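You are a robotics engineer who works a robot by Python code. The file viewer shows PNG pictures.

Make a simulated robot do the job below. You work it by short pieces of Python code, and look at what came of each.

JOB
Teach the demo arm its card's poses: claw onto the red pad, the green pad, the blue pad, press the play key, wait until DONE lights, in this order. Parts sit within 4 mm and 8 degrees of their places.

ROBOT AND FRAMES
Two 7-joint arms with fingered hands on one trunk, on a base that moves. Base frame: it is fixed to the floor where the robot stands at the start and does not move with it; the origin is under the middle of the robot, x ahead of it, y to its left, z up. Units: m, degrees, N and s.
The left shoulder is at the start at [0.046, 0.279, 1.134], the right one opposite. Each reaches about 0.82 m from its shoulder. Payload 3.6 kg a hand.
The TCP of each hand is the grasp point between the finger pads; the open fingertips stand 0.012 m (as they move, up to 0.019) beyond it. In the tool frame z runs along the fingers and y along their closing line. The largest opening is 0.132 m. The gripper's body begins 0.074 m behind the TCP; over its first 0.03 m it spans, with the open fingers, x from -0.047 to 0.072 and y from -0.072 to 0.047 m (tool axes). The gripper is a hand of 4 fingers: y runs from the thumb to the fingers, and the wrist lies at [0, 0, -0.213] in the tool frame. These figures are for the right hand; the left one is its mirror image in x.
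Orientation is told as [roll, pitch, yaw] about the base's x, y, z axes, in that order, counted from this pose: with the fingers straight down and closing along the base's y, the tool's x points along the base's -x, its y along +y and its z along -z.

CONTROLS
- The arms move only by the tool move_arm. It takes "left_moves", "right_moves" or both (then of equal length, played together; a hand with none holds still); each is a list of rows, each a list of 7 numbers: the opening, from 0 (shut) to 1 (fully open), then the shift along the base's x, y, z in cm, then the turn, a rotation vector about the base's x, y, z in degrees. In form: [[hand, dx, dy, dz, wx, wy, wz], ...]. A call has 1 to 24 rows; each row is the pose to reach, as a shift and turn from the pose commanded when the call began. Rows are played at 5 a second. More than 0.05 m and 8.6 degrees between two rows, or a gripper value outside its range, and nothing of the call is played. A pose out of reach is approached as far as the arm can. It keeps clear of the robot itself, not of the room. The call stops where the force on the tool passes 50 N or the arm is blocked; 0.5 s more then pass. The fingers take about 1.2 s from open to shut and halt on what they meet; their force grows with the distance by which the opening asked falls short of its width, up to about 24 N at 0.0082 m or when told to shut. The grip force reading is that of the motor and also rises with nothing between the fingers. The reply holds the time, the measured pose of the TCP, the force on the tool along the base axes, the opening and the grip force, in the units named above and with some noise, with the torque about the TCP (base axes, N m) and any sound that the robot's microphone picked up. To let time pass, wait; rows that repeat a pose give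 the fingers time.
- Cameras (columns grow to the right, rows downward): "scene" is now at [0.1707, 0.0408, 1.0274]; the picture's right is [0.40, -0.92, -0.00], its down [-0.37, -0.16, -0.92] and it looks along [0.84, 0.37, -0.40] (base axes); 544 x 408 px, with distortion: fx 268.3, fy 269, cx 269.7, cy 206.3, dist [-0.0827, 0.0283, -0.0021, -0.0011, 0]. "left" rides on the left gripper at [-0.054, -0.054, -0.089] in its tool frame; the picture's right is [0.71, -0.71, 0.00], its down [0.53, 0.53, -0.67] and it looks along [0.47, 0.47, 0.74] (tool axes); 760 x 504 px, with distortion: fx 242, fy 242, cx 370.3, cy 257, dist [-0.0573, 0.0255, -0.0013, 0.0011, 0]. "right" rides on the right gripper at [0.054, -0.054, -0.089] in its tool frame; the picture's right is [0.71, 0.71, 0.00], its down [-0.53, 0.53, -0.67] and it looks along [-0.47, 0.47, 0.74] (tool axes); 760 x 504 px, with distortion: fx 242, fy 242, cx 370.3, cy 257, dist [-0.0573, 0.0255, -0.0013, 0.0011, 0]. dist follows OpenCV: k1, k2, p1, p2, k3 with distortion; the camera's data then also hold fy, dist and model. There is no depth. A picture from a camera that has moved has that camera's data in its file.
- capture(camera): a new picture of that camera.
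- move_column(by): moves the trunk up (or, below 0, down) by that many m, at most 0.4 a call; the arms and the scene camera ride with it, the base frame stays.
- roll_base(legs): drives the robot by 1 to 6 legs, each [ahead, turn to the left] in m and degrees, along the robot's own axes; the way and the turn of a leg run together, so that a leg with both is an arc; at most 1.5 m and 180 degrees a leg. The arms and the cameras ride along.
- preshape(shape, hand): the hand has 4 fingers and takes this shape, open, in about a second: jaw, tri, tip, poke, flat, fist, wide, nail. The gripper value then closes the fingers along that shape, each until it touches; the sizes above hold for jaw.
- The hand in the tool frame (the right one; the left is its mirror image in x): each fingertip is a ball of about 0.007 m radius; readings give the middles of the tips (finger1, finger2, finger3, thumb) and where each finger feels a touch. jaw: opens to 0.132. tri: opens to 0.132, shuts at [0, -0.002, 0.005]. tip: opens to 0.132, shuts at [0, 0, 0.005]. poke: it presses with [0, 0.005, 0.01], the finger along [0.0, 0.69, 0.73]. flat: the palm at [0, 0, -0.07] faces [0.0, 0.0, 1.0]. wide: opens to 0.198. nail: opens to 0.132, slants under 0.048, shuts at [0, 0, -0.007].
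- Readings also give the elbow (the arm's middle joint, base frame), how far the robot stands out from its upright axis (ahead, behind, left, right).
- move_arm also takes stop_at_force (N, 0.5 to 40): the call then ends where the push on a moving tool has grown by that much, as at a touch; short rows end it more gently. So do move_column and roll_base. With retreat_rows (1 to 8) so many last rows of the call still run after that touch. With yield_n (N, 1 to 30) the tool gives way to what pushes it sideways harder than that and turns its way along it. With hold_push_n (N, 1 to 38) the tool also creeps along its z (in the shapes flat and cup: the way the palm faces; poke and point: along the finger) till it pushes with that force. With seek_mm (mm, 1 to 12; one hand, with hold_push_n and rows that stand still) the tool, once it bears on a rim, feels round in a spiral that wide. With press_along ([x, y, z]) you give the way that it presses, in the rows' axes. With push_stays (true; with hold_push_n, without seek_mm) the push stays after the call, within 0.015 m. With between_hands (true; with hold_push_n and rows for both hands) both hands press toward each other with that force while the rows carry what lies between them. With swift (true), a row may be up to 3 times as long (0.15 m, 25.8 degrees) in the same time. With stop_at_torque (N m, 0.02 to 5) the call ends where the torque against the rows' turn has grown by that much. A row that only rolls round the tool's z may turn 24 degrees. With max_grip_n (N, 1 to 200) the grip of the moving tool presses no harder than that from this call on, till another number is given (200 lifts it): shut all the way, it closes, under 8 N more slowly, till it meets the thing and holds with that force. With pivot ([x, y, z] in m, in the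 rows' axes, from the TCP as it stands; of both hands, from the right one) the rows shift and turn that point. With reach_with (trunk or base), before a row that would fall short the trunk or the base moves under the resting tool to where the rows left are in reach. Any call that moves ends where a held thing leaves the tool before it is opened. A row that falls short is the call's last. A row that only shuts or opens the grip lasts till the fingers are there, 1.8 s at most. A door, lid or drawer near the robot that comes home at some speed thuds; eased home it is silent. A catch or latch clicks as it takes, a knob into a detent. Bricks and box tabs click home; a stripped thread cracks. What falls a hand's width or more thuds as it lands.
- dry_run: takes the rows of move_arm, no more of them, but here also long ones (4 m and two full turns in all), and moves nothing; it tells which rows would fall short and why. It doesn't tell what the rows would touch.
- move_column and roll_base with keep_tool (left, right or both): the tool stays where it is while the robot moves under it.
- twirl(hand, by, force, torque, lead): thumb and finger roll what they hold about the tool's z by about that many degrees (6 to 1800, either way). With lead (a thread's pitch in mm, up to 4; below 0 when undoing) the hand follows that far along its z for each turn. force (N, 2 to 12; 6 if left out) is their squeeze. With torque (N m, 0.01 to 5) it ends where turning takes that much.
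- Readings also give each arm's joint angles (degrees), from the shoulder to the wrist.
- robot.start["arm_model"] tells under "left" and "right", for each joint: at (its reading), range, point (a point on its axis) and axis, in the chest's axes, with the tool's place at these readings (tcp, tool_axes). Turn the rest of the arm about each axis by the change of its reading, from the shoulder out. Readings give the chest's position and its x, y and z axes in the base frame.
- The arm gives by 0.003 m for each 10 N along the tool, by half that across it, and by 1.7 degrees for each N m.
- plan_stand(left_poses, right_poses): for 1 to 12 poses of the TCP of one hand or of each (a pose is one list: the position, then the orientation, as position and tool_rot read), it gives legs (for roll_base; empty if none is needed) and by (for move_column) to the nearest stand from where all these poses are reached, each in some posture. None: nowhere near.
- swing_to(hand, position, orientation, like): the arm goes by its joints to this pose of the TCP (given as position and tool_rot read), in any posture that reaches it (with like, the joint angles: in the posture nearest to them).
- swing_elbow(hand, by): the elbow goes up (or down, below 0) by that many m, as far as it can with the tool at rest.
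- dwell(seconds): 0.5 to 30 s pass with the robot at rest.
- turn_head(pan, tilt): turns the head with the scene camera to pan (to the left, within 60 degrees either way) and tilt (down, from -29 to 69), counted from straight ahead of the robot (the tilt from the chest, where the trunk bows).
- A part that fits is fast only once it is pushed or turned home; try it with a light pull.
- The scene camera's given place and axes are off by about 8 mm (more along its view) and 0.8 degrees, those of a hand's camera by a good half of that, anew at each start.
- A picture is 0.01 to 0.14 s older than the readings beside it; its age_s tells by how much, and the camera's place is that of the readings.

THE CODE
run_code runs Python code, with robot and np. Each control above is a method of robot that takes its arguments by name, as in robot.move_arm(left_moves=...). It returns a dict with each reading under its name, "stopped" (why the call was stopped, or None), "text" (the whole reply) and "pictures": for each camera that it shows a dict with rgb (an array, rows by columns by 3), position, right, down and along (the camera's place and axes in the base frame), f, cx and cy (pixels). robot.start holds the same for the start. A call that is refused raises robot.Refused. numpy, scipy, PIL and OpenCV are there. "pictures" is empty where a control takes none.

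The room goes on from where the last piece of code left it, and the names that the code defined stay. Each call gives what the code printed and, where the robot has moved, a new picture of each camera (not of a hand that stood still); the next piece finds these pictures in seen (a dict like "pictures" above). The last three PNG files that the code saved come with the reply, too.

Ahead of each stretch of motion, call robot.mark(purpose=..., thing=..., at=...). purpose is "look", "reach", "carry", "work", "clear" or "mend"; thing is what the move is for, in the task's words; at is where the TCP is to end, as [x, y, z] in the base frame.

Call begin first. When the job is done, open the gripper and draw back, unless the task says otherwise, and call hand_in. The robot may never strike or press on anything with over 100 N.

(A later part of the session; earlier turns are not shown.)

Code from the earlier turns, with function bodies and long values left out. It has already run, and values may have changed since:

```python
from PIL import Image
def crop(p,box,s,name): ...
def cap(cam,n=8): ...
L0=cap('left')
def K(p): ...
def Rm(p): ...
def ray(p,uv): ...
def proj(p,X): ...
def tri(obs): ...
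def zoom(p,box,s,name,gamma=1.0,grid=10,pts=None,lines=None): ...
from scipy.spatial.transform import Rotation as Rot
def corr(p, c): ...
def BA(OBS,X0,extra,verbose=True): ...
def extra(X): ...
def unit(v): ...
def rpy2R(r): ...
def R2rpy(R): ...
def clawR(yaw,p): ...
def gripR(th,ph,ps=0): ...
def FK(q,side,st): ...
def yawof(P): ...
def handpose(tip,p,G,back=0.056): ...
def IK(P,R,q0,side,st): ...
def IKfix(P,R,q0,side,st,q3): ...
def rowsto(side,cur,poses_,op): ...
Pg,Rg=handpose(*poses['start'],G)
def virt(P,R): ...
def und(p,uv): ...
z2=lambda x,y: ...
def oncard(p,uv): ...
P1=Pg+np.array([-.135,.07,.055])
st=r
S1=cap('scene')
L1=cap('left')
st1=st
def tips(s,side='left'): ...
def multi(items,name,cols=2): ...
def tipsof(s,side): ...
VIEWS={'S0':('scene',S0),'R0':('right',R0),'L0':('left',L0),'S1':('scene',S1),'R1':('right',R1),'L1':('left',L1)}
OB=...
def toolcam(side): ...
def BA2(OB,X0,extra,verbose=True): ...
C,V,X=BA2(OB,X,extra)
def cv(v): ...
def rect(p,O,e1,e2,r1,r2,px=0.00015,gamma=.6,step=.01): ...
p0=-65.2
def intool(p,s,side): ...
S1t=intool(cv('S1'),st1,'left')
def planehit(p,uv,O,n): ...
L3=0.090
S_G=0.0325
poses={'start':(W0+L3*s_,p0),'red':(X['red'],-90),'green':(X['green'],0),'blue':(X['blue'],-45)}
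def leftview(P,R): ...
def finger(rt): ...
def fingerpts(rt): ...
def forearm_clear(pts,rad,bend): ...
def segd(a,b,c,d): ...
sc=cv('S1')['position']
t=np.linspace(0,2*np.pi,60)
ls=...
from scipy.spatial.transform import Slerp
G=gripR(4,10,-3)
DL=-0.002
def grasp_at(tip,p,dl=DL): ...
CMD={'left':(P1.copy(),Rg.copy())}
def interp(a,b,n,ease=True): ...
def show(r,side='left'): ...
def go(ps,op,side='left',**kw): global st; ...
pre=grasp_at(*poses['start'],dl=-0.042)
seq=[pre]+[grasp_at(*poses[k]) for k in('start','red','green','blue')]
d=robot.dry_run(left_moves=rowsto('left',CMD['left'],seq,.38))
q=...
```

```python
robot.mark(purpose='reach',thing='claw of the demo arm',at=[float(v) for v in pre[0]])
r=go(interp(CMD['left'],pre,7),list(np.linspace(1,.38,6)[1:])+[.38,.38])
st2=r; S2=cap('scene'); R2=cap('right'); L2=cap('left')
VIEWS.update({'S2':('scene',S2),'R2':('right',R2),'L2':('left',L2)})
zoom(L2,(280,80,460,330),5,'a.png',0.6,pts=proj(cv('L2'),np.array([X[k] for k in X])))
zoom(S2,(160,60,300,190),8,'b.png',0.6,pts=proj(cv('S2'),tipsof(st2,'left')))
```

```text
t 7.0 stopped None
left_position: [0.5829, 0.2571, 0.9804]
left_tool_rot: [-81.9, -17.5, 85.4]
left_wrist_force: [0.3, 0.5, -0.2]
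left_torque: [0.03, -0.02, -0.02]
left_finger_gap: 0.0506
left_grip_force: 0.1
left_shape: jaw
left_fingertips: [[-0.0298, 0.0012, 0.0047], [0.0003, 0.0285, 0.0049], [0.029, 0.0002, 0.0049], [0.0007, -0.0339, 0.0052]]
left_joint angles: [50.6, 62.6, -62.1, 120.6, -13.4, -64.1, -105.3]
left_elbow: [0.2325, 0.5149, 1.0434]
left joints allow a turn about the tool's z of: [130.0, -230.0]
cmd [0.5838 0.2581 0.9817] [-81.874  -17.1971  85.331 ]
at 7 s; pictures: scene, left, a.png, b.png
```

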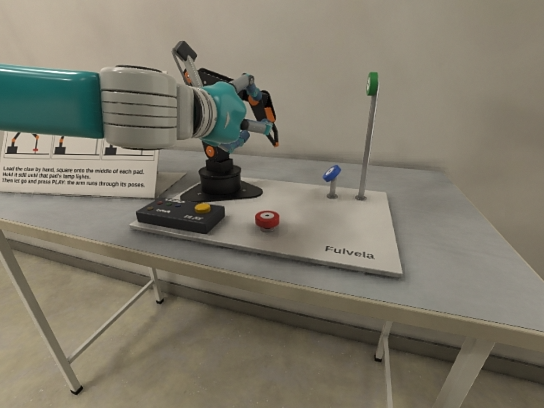

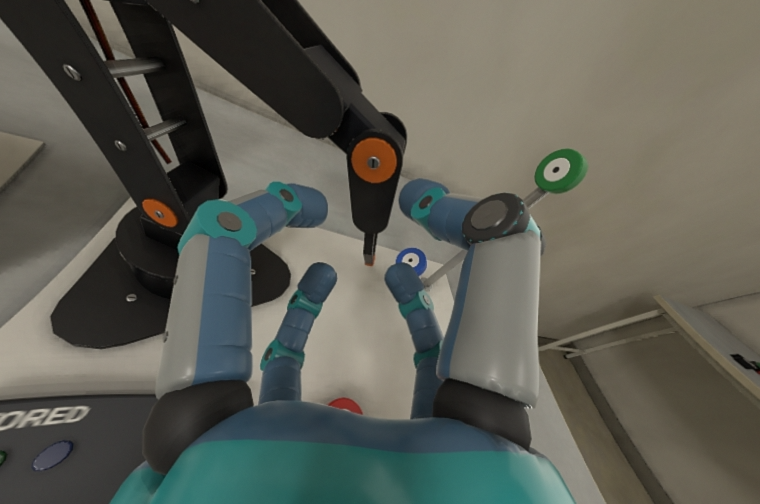

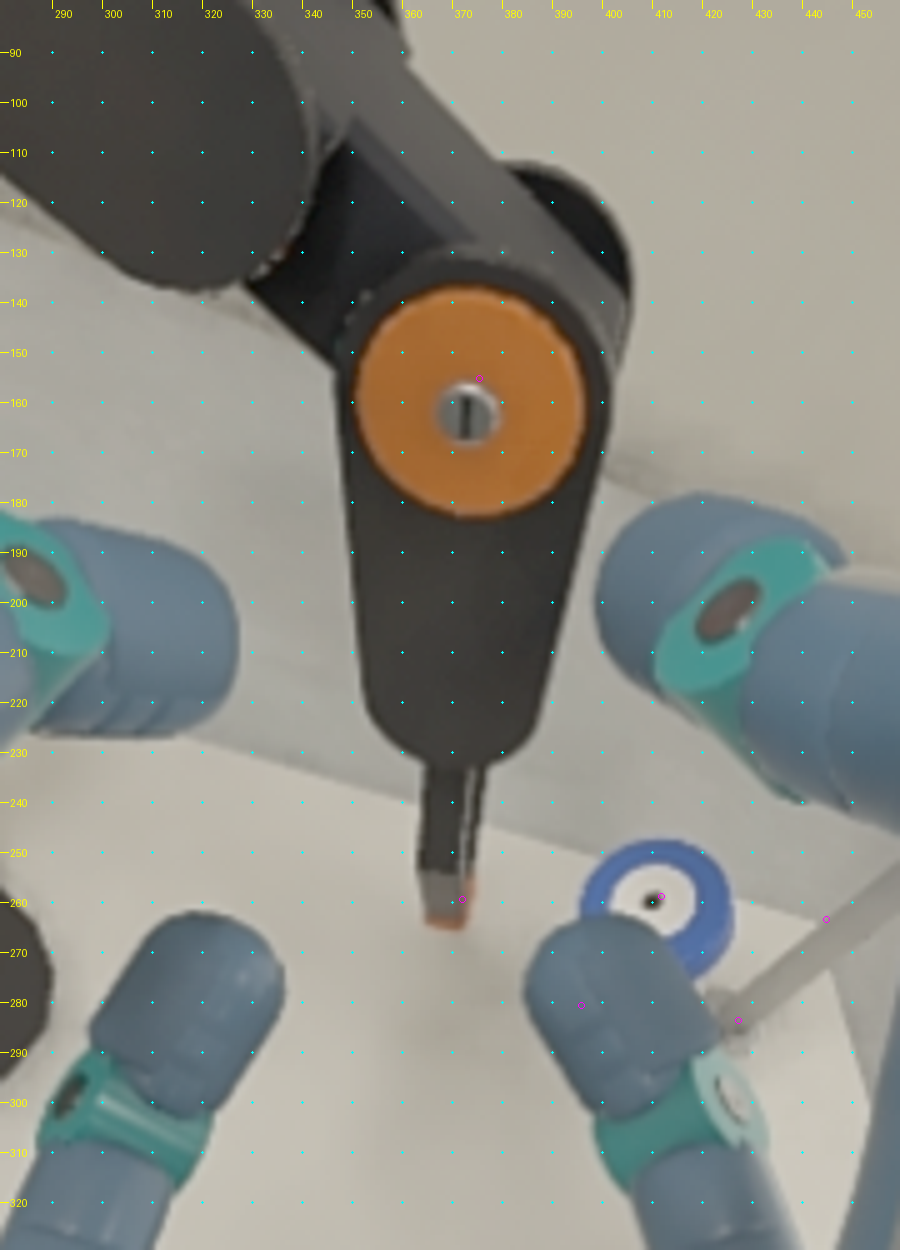

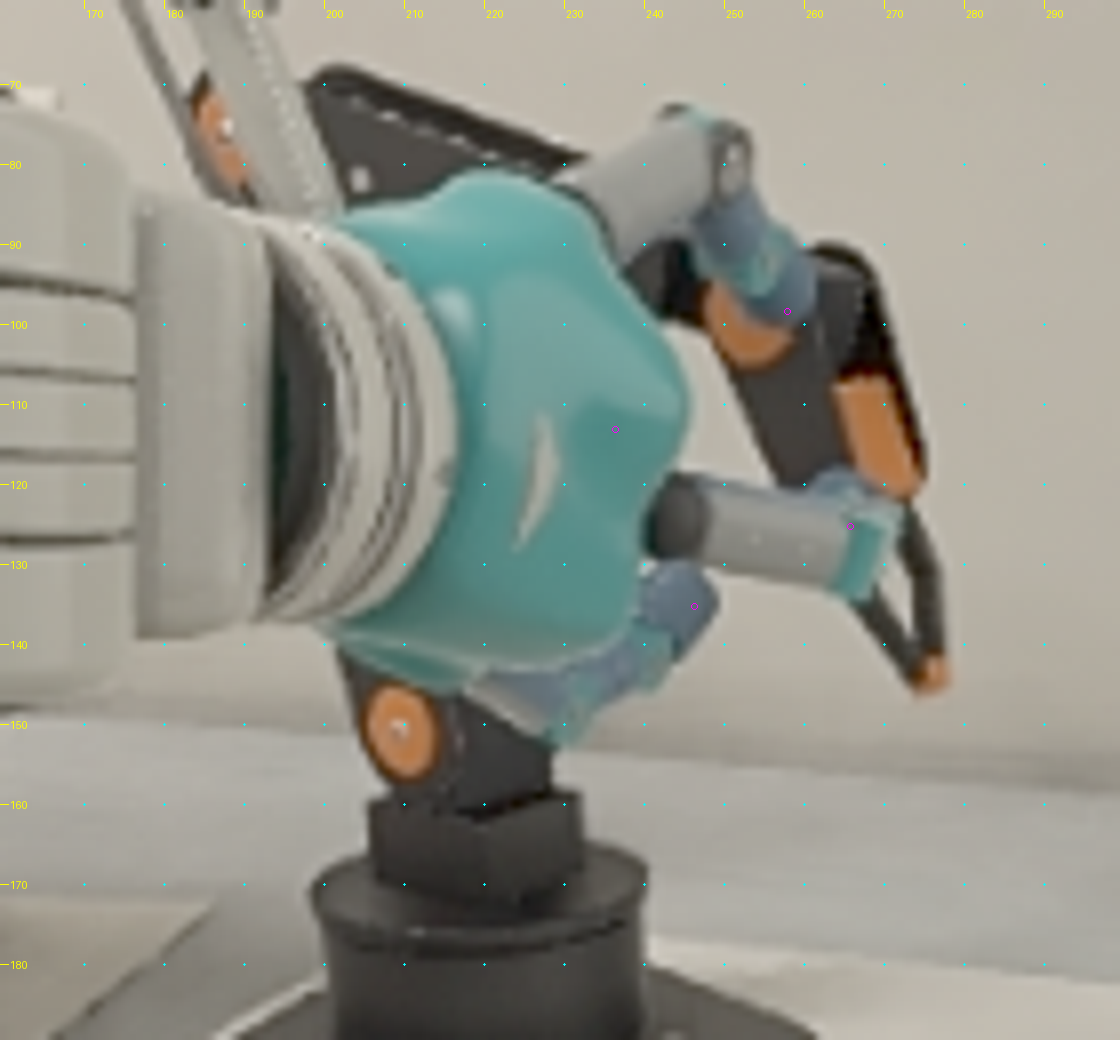

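```python
multi([(L2,(40,45,180,245),4,0.6),(L2,(520,135,600,205),8,0.7),(L2,(100,255,280,320),4,0.6),(L2,(20,425,90,485),8,0.6)],'a.png')
zoom(R2,(310,290,440,430),8,'b.png',0.6,pts=proj(cv('R2'),tipsof(st2,'left')))
print(L2['position'],L2['age_s'],seen['left']['position'])
for s,L in((st1,L1),(st2,L2),(robot.start,L0)):
    q=intool(L,s,'left'); print(q['position'],np.degrees(Rot.from_matrix(Rm(q)@Rm(toolcam('left')).T).as_rotvec()))
```

```text
[0.5059 0.2958 1.0583] 0.091 [0.5059 0.2958 1.0583]
[-0.0527 -0.053  -0.0864] [-0.06    0.0788 -0.034 ]
[-0.0543 -0.0527 -0.0882] [-0.2011 -0.0682  0.0047]
[-0.0547 -0.0533 -0.0883] [ 0.0831  0.1067 -0.0149]
at 7 s; pictures: a.png, b.png
```

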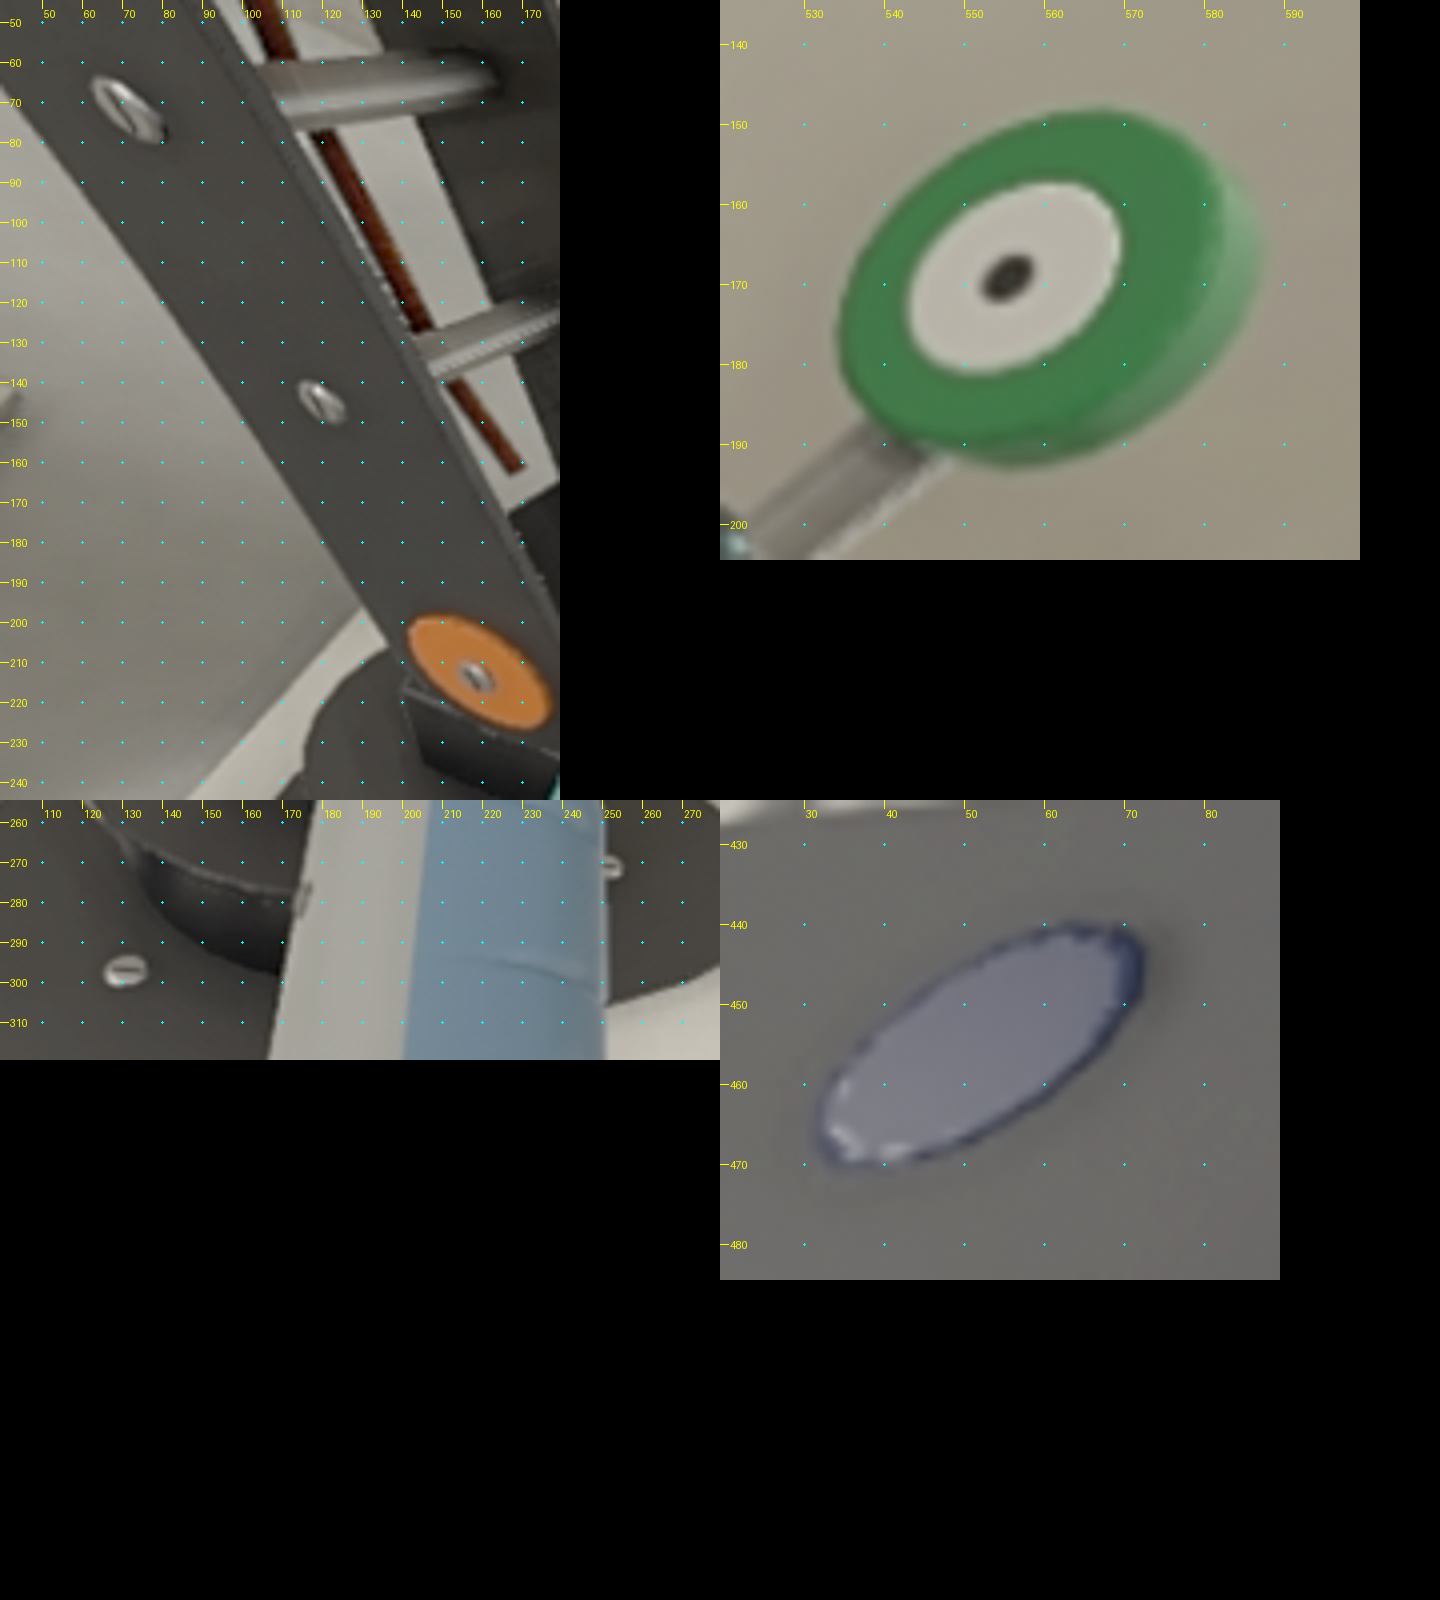

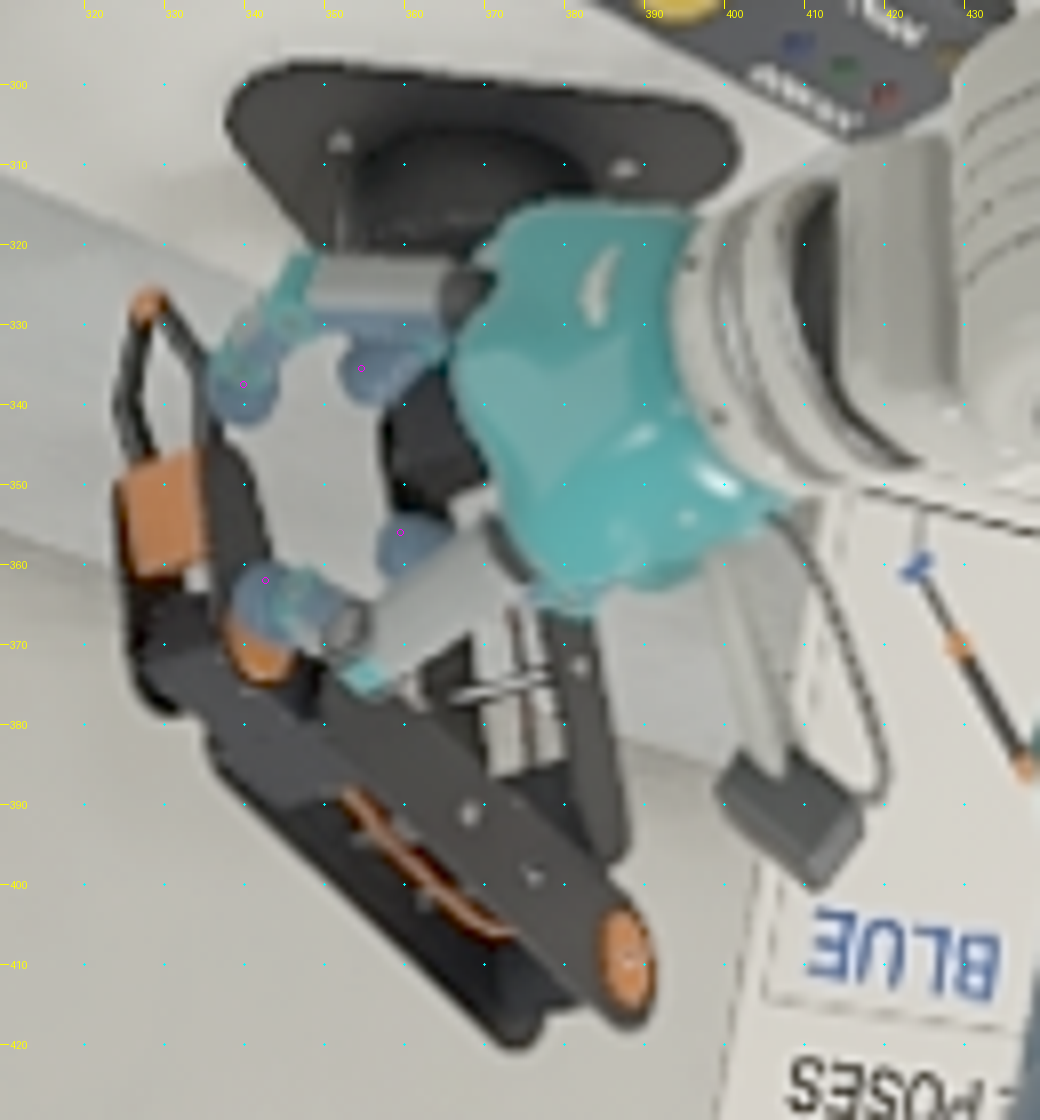

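```python
def fuse(L,s):
    R=rpy2R(s['left_tool_rot']); P=np.array(s['left_position']); t=toolcam('left')
    q=dict(L); q['position']=(L['position']+P+R@np.array([-.0539,-.0535,-.0885]))/2
    M=Rot.from_matrix([Rm(L),R@Rm(t)]).mean().as_matrix(); q['right'],q['down'],q['along']=M.T; return q
VIEWS['L0']=('left',fuse(L0,robot.start));VIEWS['L1']=('left',fuse(L1,st1));VIEWS['L2']=('left',fuse(L2,st2))
OB=[o for o in OB if not(o[0]=='L1' and isinstance(o[1],str) and o[1] in('wrist','tip'))]
OB+=[('L1','wrist',(425.1,171.9),.4)]
for k,uv,sg in [('wrist',(373.7,160.4),.6),('shoulder',(158.6,213.5),.6),('u1',(71.8,72.3),.8),('u2',(120,145),.6),('b1',(130.8,297),.5),('b2',(252,271),.7),('green',(555.4,169.3),.3),('blue',(410,259.7),.3),('lb',(52.6,455),.8)]: OB.append(('L2',k,uv,sg))
T2=tipsof(st2,'left')
OB+=[('S2',T2[1],(244.6,134.5),1.),('S2',T2[3],(256.7,96),1.2),('S2','shoulder',(209.5,150.4),.35),('S2','f1',(204.6,81.9),.35),('S2','tip',(275.7,143.6),.7)]
OB+=[('R2',T2[2],(340,338.3),1.),('R2',T2[1],(356.3,336),1.),('R2',T2[0],(360.5,358),1.),('R2',T2[3],(343,364.7),1.2),('R2','f1',(376.3,398.9),.4),('R2','f2',(368.3,391),.4),('R2','b1',(387.4,310.3),.4),('R2','b2',(352.1,307),.4),('R2','tip',(328,327.5),.7)]
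FT2=np.array(st2['left_fingertips'])
for i,uv in enumerate([(308,207),(320.5,277),(400,277),(419.5,199)]): OB.append(('TL',FT2[i],uv,2.))
C,V,X=BA2(OB,X,extra)
```

```text
cost 50.38700879470627 170
scene [-0.5866 -5.461   3.428 ] [-0.9452  0.0338  0.1888] sd [1.7 2.  1.5]
right [ 2.7251 -0.7697 22.3371] [-0.6752  0.1109  0.0024] sd [1. 1. 1.]
left [ 5.3579 -1.517   4.03  ] [ 0.0009 -0.181  -0.051 ] sd [0.8 0.9 0.8]
b1 [0.6019 0.3942 0.818 ] [1.1 1.  1.4]
b2 [0.6583 0.3154 0.818 ] [1.5 0.9 1.4]
bfoot [0.7108 0.1323 0.8133] [2.  1.  1.5]
blue [0.7085 0.1422 0.8681] [1.7 1.  1.4]
cFR [0.7857 0.0246 0.8117] [3.  1.3 1.5]
cNL [0.4473 0.4295 0.8117] [1.  1.4 1.5]
cNR [ 0.4902 -0.0047  0.8117] [1.7 1.3 1.5]
elbow [0.6387 0.419  1.0474] [1.7 1.4 0.9]
f1 [0.6324 0.3759 1.0366] [1.2 0.9 0.7]
f2 [0.6278 0.3475 1.0293] [1.2 0.8 0.7]
gfoot [0.7248 0.0742 0.8134] [2.2 1.1 1.5]
green [0.7214 0.088  1.0339] [1.7 1.1 1. ]
lb [0.5058 0.3661 0.8354] [0.9 0.8 1.2]
ld [0.4763 0.4031 0.8355] [0.9 1.1 1.2]
lg [0.5038 0.3856 0.8354] [0.9 0.9 1.2]
lr [0.5016 0.4055 0.8354] [0.9 1.  1.2]
play [0.5088 0.3146 0.8412] [1.1 0.9 1.6]
red [0.529  0.2026 0.8376] [1.1 0.7 1.2]
shoulder [0.6268 0.3746 0.9061] [1.2 0.9 1.2]
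tip [0.6287 0.2279 0.9307] [3.2 1.8 1.6]
u1 [0.6318 0.3968 0.9766] [1.2 1.  0.9]
u2 [0.6306 0.388  0.948 ] [1.2 0.9 1. ]
wrist [0.6178 0.2663 1.0091] [1.1 0.7 0.8]
  out S1 [0.4987 0.2524 1.0114] [-1.1 -1.9]
  out TL [-0.073  0.     0.005] [ 5.5 -2.1]
  out TL [-0.0298  0.0012  0.0047] [-1.8  4.1]
  out TL [ 0.0007 -0.0339  0.0052] [-2.4  4.5]
at 7 s; pictures: none, as the robot has not moved
```

```python
m=(X['b1']+X['b2'])[:2]/2; dd=(X['b1']-X['b2'])[:2]; Ld=np.linalg.norm(dd); base=m+np.array([dd[1],-dd[0]])/Ld*Ld/(2*3**.5); print(base,Ld)
print('yaws',yawof(X['tip']),yawof(X['green']),yawof(X['blue']),yawof(X['gfoot']),yawof(X['bfoot']),yawof(X['red']))
yaw0=-99.6
Rc0=clawR(yaw0,p0); s_,l_,n_=Rc0.T; u_=clawR(yaw0,0)[:,0]; B3=np.array([*base,0])
for k in('shoulder','u2','u1','elbow','f1','f2','wrist','tip'): print(k,round((X[k]-B3)@u_,4),round((X[k]-B3)@l_,4),round(X[k][2],4))
W0=X['wrist']+l_*((B3-X['wrist'])@l_); print(W0)
ims=[rect(cv('L2'),W0-.0145*l_,n_,s_,(-.035,.025),(-.035,.095)),rect(cv('L2'),W0,n_,s_,(-.02,.02),(-.035,.095)),rect(cv('L1'),W0,n_,s_,(-.02,.02),(-.035,.095)),rect(cv('S2'),W0,n_,s_,(-.02,.02),(-.035,.095)),rect(cv('R2'),W0,l_,s_,(-.02,.02),(-.035,.095))]
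Image.fromarray(np.hstack(ims)).save('a.png')
TLc=cv('TL')
print([planehit(TLc,uv,np.array([-.0085,0,0]),np.array([1.,0,0])) for uv in((487.5,213.5),(425.3,201.7))],[planehit(TLc,uv,np.array([0,-.0085,0]),np.array([0,1.,0])) for uv in((230,221),(286.5,195))])
```

```text
[0.6529 0.3711] 0.09686325045444115
yaws -99.57508835505668 -76.39645005683276 -76.32459661784361 -76.3859702925674 -76.36155080865733 -126.32505530717445
shoulder 0.0009 -0.0263 0.9061
u2 -0.0129 -0.0248 0.948
u1 -0.0219 -0.025 0.9766
elbow -0.0449 -0.022 1.0474
f1 -0.0013 -0.021 1.0366
f2 0.0274 -0.0208 1.0293
wrist 0.1091 -0.0171 1.0091
tip 0.1451 0.0001 0.9307
[0.6347 0.2635 1.0091]
[array([-0.0085, -0.054 , -0.0361]), array([-0.0085, -0.0409, -0.014 ])] [array([-0.0498, -0.0085, -0.0346]), array([-0.0412, -0.0085, -0.0096])]
at 7 s; pictures: a.png
```

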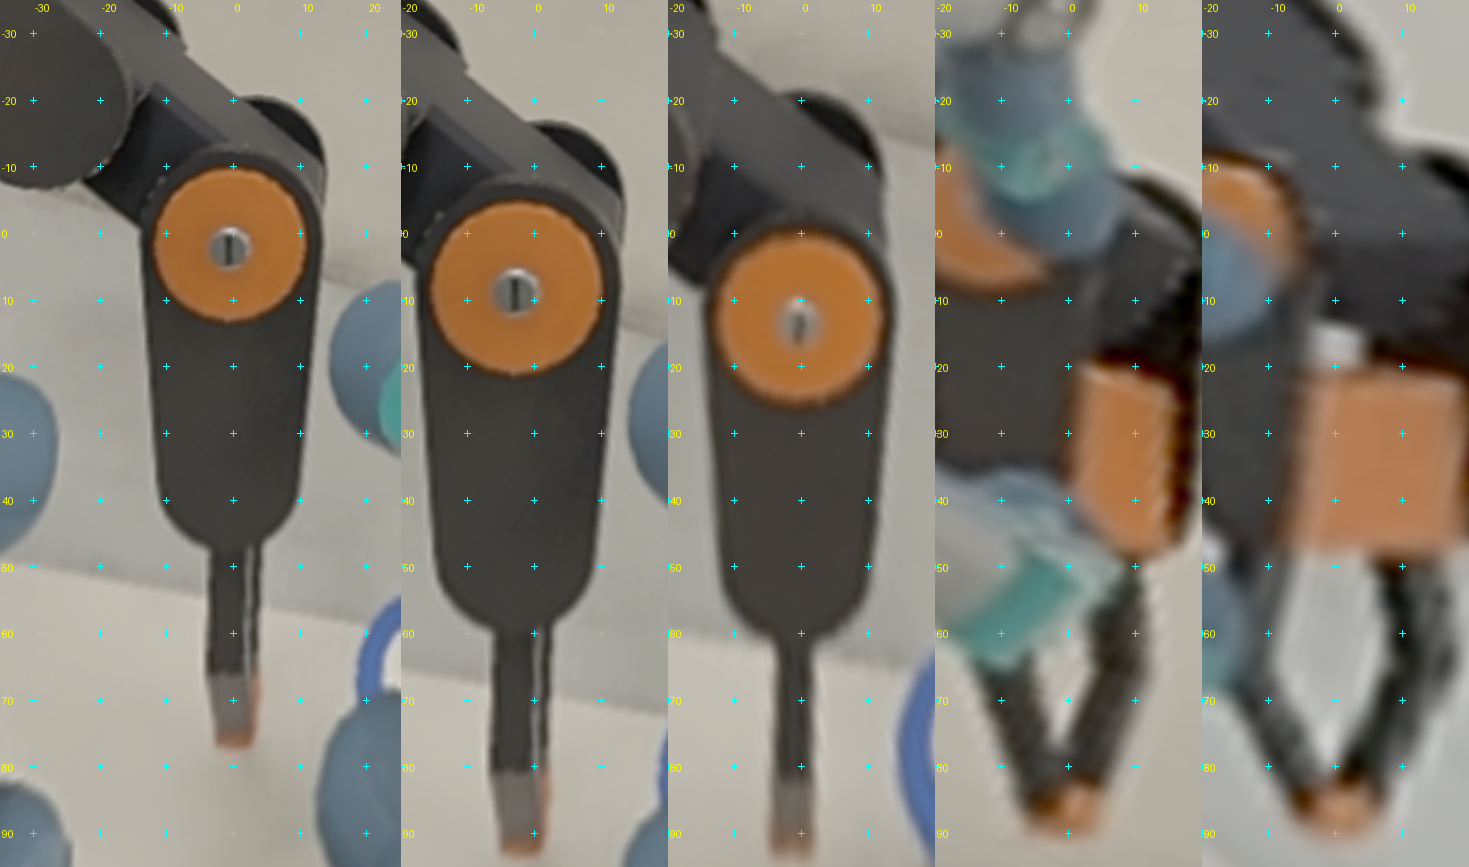

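```python
p0=-65.6; Rc0=clawR(yaw0,p0); s_,l_,n_=Rc0.T; W0=W0-0.0003*n_
S_G=0.033; G=gripR(4,10,-4)
poses={'start':(W0+L3*s_,p0),'red':(X['red'],-90),'green':(X['green'],0),'blue':(X['blue'],-45)}
Pg,Rg=grasp_at(*poses['start']); print(Pg,R2rpy(Rg))
ps=[(Pg+l_*a+s_*b,Rg) for a,b in((-.034,.001),(-.025,.0015),(-.016,.0015),(-.008,.001),(-.003,.0005),(0,0))]
robot.mark(purpose='reach',thing='claw of the demo arm',at=[float(v) for v in Pg])
r=go(ps,.42,stop_at_force=4)
st3=r; L3p=cap('left',4); S3=cap('scene',4); R3=cap('right',4)
zoom(L3p,(260,40,480,340),4,'a.png',0.6,grid=20)
multi([(S3,(215,70,300,160),8,0.6),(R3,(310,315,385,405),8,0.6)],'b.png')
```

```text
[0.6255 0.2508 0.9796] [-81.954  -16.6055  85.5888]
t 9.2 stopped None
left_position: [0.6249, 0.251, 0.9794]
left_tool_rot: [-81.8, -16.7, 85.6]
left_wrist_force: [0.5, -1.1, -0.3]
left_torque: [-0.02, 0.0, -0.02]
left_finger_gap: 0.0551
left_grip_force: 0.1
left_shape: jaw
left_fingertips: [[-0.0342, -0.0003, 0.0047], [0.0001, 0.0348, 0.0048], [0.0335, -0.0001, 0.0051], [0.0007, -0.0339, 0.0052]]
left_joint angles: [53.8, 58.0, -62.2, 110.8, -11.9, -59.2, -105.5]
left_elbow: [0.253, 0.4974, 1.0458]
left joints allow a turn about the tool's z of: [130.0, -220.0]
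cmd [0.6255 0.2508 0.9796] [-81.954  -16.6055  85.5888]
at 9 s; pictures: scene, left, a.png, b.png
```

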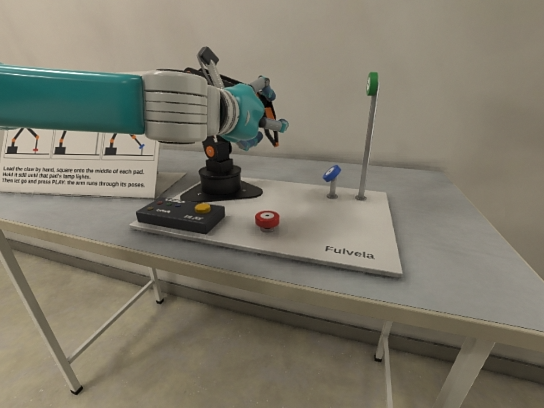

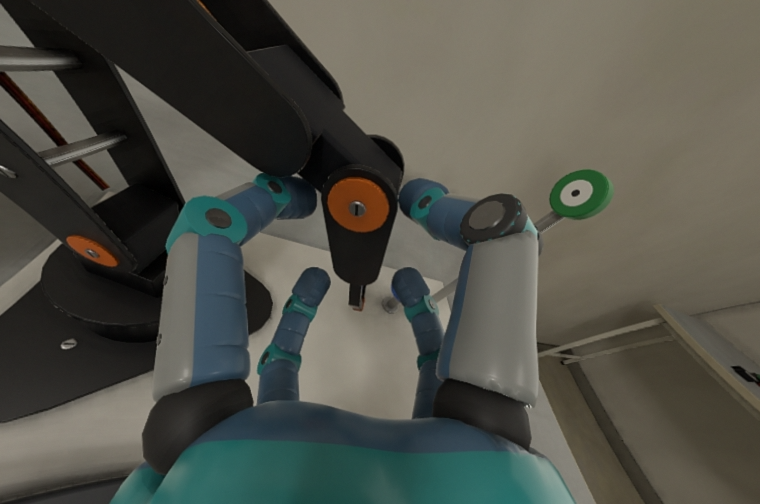

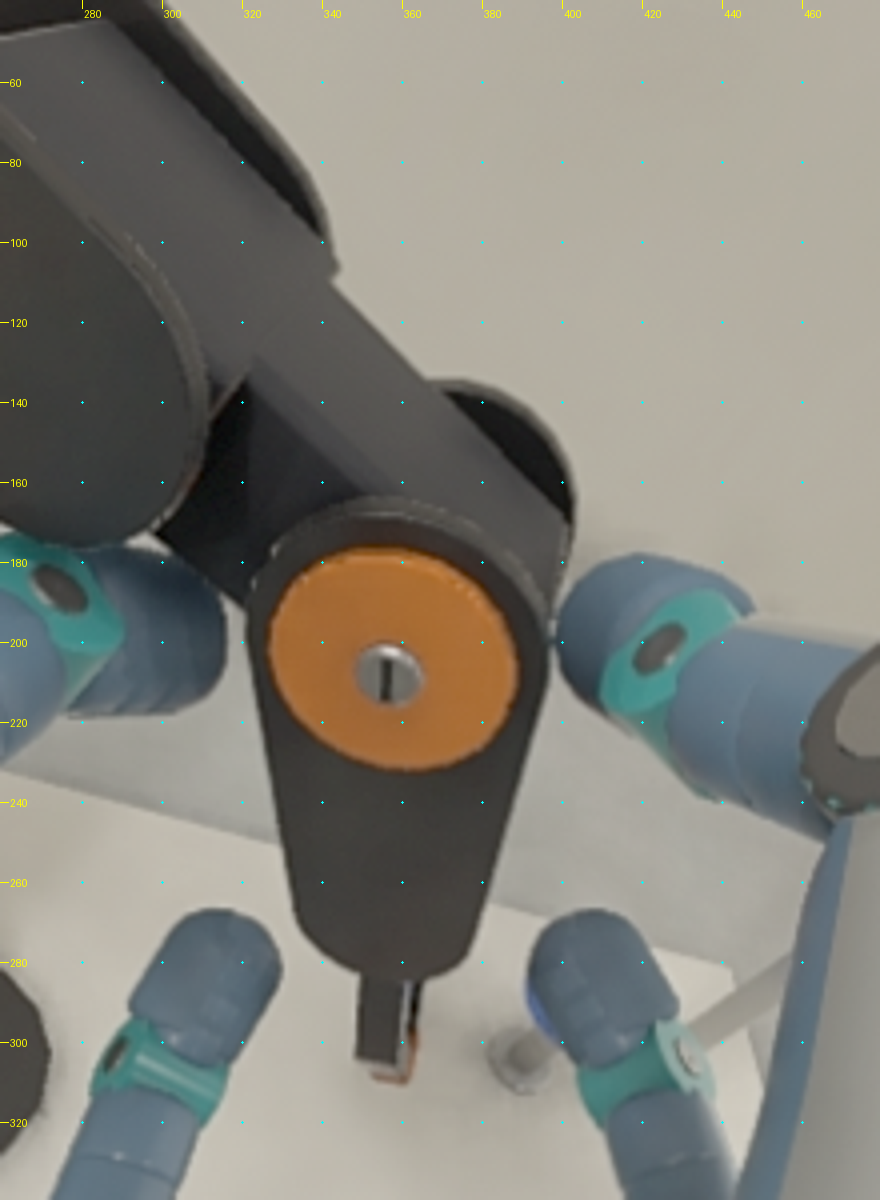

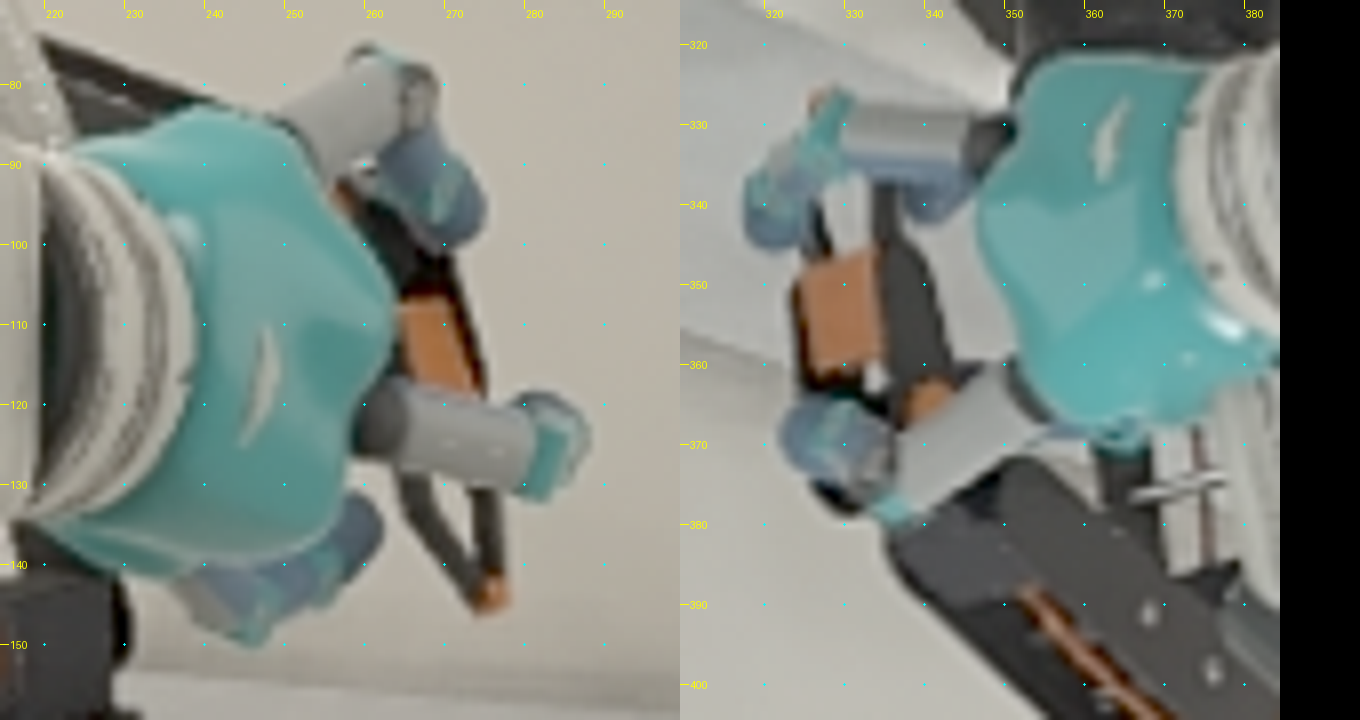

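```python
robot.mark(purpose='reach',thing='claw of the demo arm',at=[float(v) for v in Pg])
r=go([(Pg,Rg)],0,max_grip_n=20)
st4=r; L4=cap('left',4); S4=cap('scene',4); R4=cap('right',4)
print('tips in claw frame',np.round(((Pg+np.array(r['left_fingertips'])@Rg.T)-W0)@Rc0*1000,1))
zoom(L4,(260,140,480,340),5,'a.png',0.6,grid=20)
multi([(S4,(215,70,300,160),8,0.6),(R4,(310,315,385,405),8,0.6)],'b.png')
```

```text
t 10.9 stopped None
left_position: [0.6253, 0.2509, 0.979]
left_tool_rot: [-81.7, -16.7, 85.5]
left_wrist_force: [1.0, 0.8, 0.9]
left_mean force: [-0.17, 0.0, 0.18]
left_torque: [0.01, 0.01, -0.15]
left_finger_gap: 0.0239
left_grip_force: 17.2
left_shape: jaw
left_fingertips: [[-0.0167, -0.0001, 0.0039], [-0.0006, 0.0183, 0.0043], [0.0162, 0.0002, 0.0047], [0.0006, -0.019, 0.0046]]
left_touch: [[-0.0148, -0.0036, 0.002], [0.003, 0.0164, 0.0054], [0.0148, 0.003, 0.0087], [-0.002, -0.0147, 0.0056]]
left_joint angles: [53.8, 58.0, -62.2, 110.7, -12.0, -59.0, -105.5]
left_elbow: [0.253, 0.4974, 1.0458]
left joints allow a turn about the tool's z of: [130.0, -220.0]
cmd [0.6255 0.2508 0.9796] [-81.954  -16.6055  85.5888]
tips in claw frame [[ 21.9  -4.5 -12.3]
 [ 46.3  -5.8 -12. ]
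 [ 43.7  -0.9  12.1]
 [ 19.1   0.8  12.6]]
at 11 s; pictures: scene, left, a.png, b.png
```

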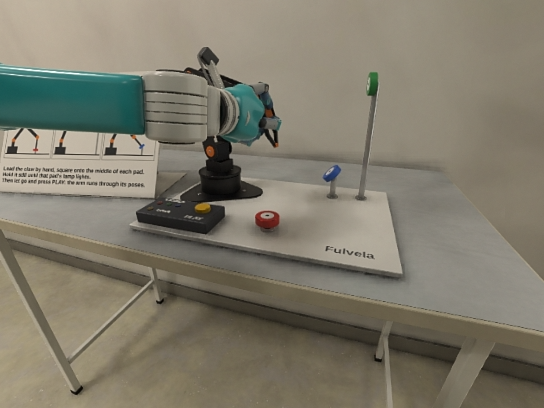

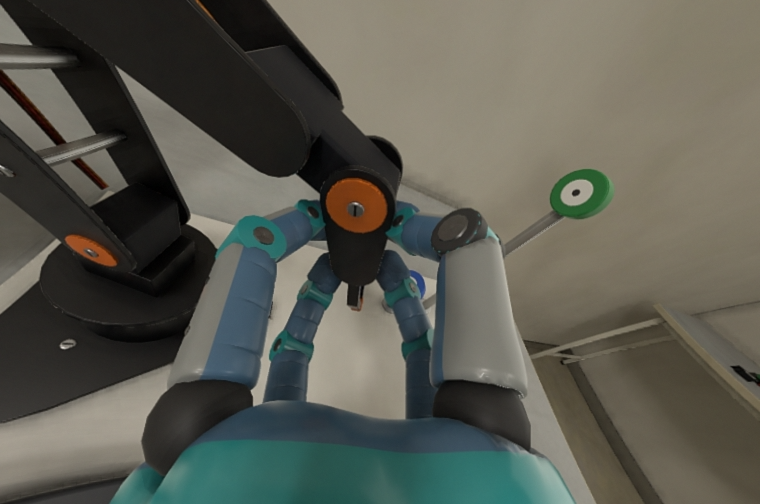

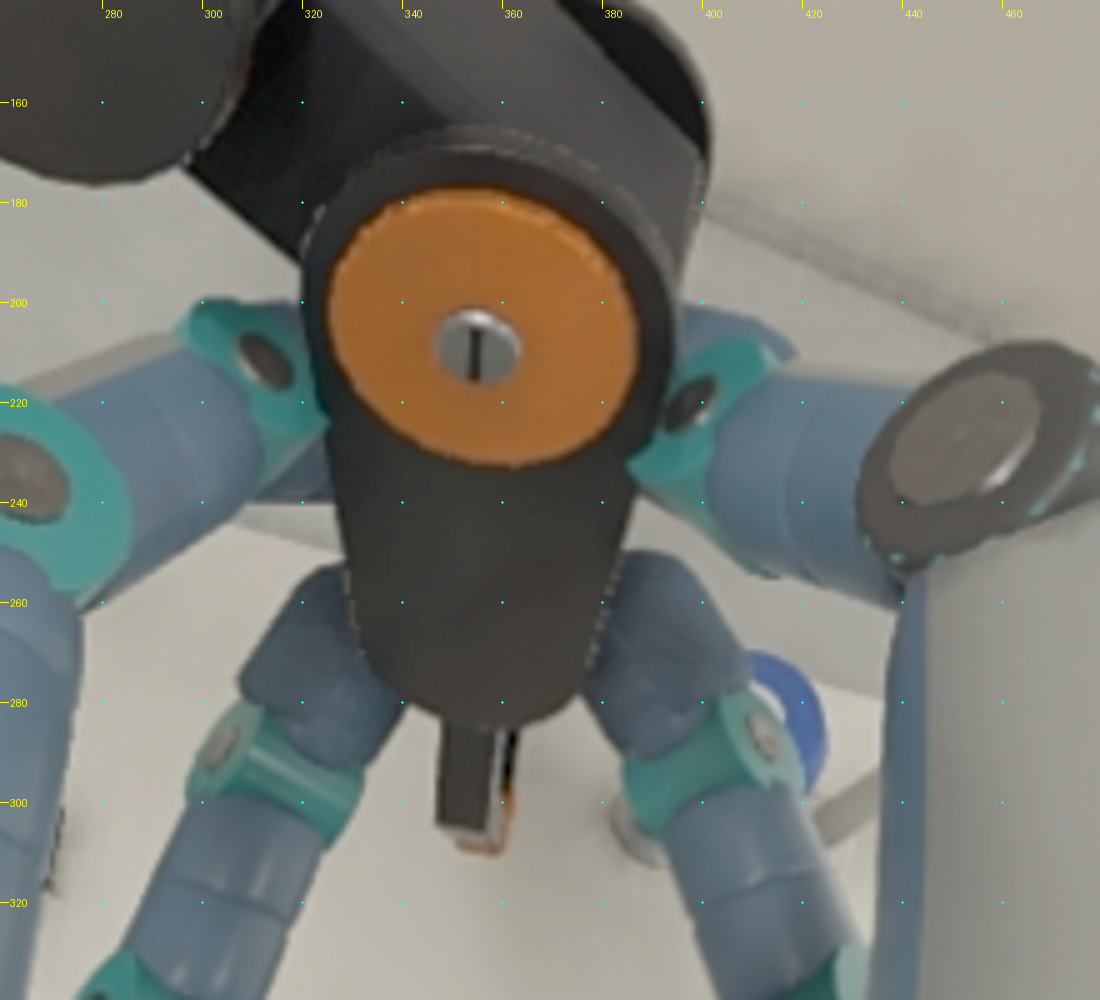

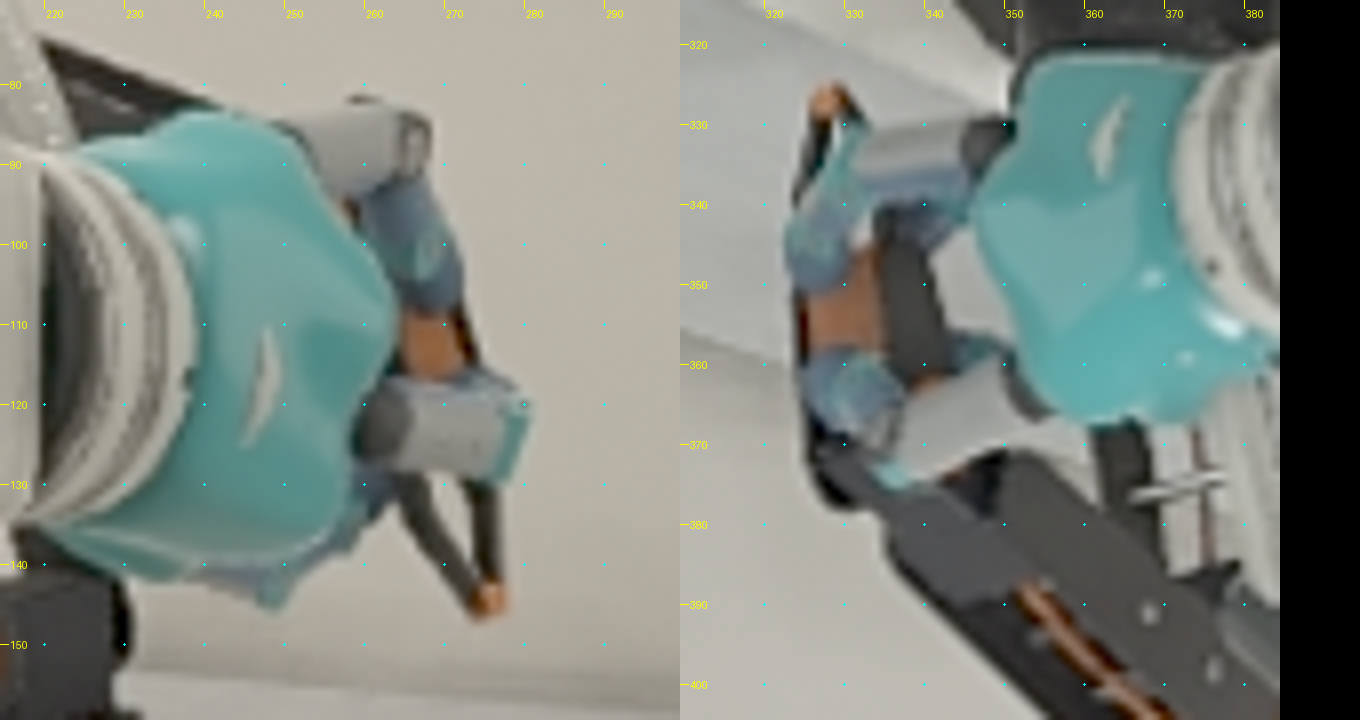

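```python
ZS=0.9061; LA=0.1484; LB=0.1587
def d_ik(tip,p):
    r=np.hypot(*(tip[:2]-base))-L3*np.cos(np.radians(p)); z=tip[2]-ZS-L3*np.sin(np.radians(p)); D=np.hypot(r,z)
    a=np.degrees(np.arctan2(z,r)+np.arccos((LA*LA+D*D-LB*LB)/(2*LA*D))); b=np.degrees(np.arctan2(z-LA*np.sin(np.radians(a)),r-LA*np.cos(np.radians(a))))
    return np.array([yawof(tip),a,b,p])
def d_fk(q):
    y,a,b,p=np.radians(q); r=LA*np.cos(a)+LB*np.cos(b)+L3*np.cos(p)
    return np.array([base[0]+r*np.cos(y),base[1]+r*np.sin(y),ZS+LA*np.sin(a)+LB*np.sin(b)+L3*np.sin(p)]),q[3]
for k in poses: print(k,d_ik(*poses[k]))
def off(k,d): t,p=poses[k]; return t-d*clawR(yawof(t),p)[:,0],p
def bez(Q,n):
    from math import comb
    Q=np.array(Q); m=len(Q)-1; out=[]
    for i in range(1,n+1):
        t=i/n; t=.5*t+.5*(3*t*t-2*t**3); out.append(sum(comb(m,j)*t**j*(1-t)**(m-j)*Q[j] for j in range(m+1)))
    return out
def report(qs):
    prev=CMD['left']
    for q in qs:
        tip,p=d_fk(q); P,R=grasp_at(tip,p)
        print(np.round(q),'bend',round(q[2]-q[3]),'tip',np.round(tip,3),'palm',np.round(P-.09*R[:,2],3),'step',round(np.linalg.norm(P-prev[0])*1000),round(np.degrees(Rot.from_matrix(R@prev[1].T).magnitude()),1)); prev=(P,R)
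qs=bez([d_ik(*poses['start']),d_ik(*off('red',.055)),d_ik(*off('red',.012))],14); report(qs)
ps=[grasp_at(*d_fk(q)) for q in qs]
print(robot.dry_run(left_moves=rowsto('left',CMD['left'],ps,0))['text'])
```

```text
start [-99.6    107.6996 -14.0241 -65.6   ]
red [-126.3251   54.7509  -38.8981  -90.    ]
green [-76.3965  73.1035  -5.1358   0.    ]
blue [-76.3246  66.8767 -44.2871 -45.    ]
[-102.  104.  -15.  -68.] bend 53 tip [0.622 0.223 0.927] palm [0.53  0.251 0.992] step 9 3.0
[-105.  100.  -16.  -70.] bend 55 tip [0.613 0.218 0.925] palm [0.522 0.248 0.99 ] step 11 3.8
[-108.   95.  -17.  -73.] bend 56 tip [0.602 0.213 0.922] palm [0.512 0.244 0.988] step 13 4.2
[-111.   89.  -18.  -76.] bend 58 tip [0.59  0.208 0.918] palm [0.501 0.242 0.984] step 14 4.4
[-114.   84.  -20.  -79.] bend 59 tip [0.578 0.204 0.912] palm [0.49  0.24  0.978] step 15 4.3
[-117.   79.  -21.  -82.] bend 60 tip [0.566 0.202 0.905] palm [0.478 0.239 0.97 ] step 15 4.0
[-120.   74.  -23.  -84.] bend 61 tip [0.556 0.2   0.897] palm [0.468 0.239 0.962] step 14 3.5
[-122.   70.  -25.  -86.] bend 61 tip [0.547 0.2   0.888] palm [0.459 0.24  0.953] step 13 2.9
[-124.   66.  -27.  -87.] bend 60 tip [0.54 0.2  0.88] palm [0.453 0.241 0.944] step 12 2.3
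[-125.   63.  -29.  -89.] bend 60 tip [0.535 0.201 0.872] palm [0.448 0.243 0.936] step 10 1.7
[-126.   61.  -31.  -89.] bend 58 tip [0.531 0.201 0.865] palm [0.445 0.244 0.928] step 8 1.1
[-126.   59.  -33.  -90.] bend 57 tip [0.53  0.202 0.858] palm [0.443 0.245 0.922] step 7 0.6
[-126.   58.  -34.  -90.] bend 56 tip [0.529 0.202 0.853] palm [0.442 0.245 0.917] step 5 0.3
[-126.   58.  -35.  -90.] bend 55 tip [0.529 0.203 0.85 ] palm [0.442 0.246 0.913] step 4 0.1
every row is in reach
left fingertips at the last pose, as now bent (base frame): [[0.533, 0.214, 0.917], [0.532, 0.215, 0.893], [0.521, 0.193, 0.895], [0.523, 0.192, 0.921]]
at 11 s; pictures: scene
```

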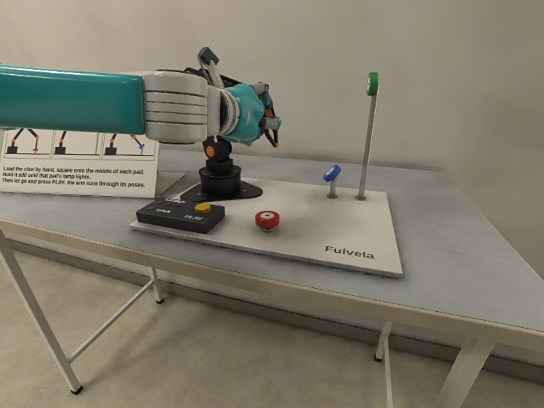

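```python
mid=d_ik(*off('red',.055)); mid[3]=-84
qs=bez([d_ik(*poses['start']),mid,d_ik(*off('red',.012))],14)
ps=[grasp_at(*d_fk(q)) for q in qs]
robot.mark(purpose='carry',thing='claw onto the red pad',at=[float(v) for v in grasp_at(*poses['red'])[0]])
r=go(ps,0)
def look(tag,k,n=4):
    s=st; L=cap('left',n);S=cap('scene',n);R=cap('right',n)
    VIEWS.update({'L'+tag:('left',fuse(L,s)),'S'+tag:('scene',S),'R'+tag:('right',R)})
    zoom(L,(290,230,430,360),8,'a.png',0.7,pts=proj(cv('L'+tag),X[k]))
    it=[]
    for v,im in(('S',S),('R',R)):
        u=np.round(proj(cv(v+tag),X[k])[0]).astype(int); it.append((im,(u[0]-40,u[1]-50,u[0]+40,u[1]+30) if v=='S' else (u[0]-40,u[1]-30,u[0]+40,u[1]+50),8,.7))
    it+=[(S,(130,170,210,250),8,.7),(R,(375,255,455,335),8,.7)]
    multi(it,'b.png')
look('5','red')
```

```text
t 14.2 stopped None
left_position: [0.5227, 0.2072, 0.9081]
left_tool_rot: [-84.7, -40.8, 60.0]
left_wrist_force: [0.9, -0.7, 1.8]
left_torque: [0.09, -0.03, -0.19]
left_finger_gap: 0.0236
left_grip_force: 19.6
left_shape: jaw
left_fingertips: [[-0.0167, -0.0001, 0.0039], [0.0, 0.0162, 0.0049], [0.0157, -0.0007, 0.0052], [0.0001, -0.0164, 0.0036]]
left_touch: [[-0.0133, -0.0025, 0.0028], [0.0017, 0.0152, 0.003], [0.0143, 0.0033, 0.0092], [-0.0016, -0.0135, 0.0034]]
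left_joint angles: [40.3, 65.2, -69.0, 118.9, -46.1, -39.3, -108.4]
left_elbow: [0.1924, 0.5333, 1.0257]
left joints allow a turn about the tool's z of: [100.0, -360.0]
cmd [0.5229 0.206  0.907 ] [-84.7864 -40.8824  60.2572]
at 14 s; pictures: scene, left, a.png, b.png
```

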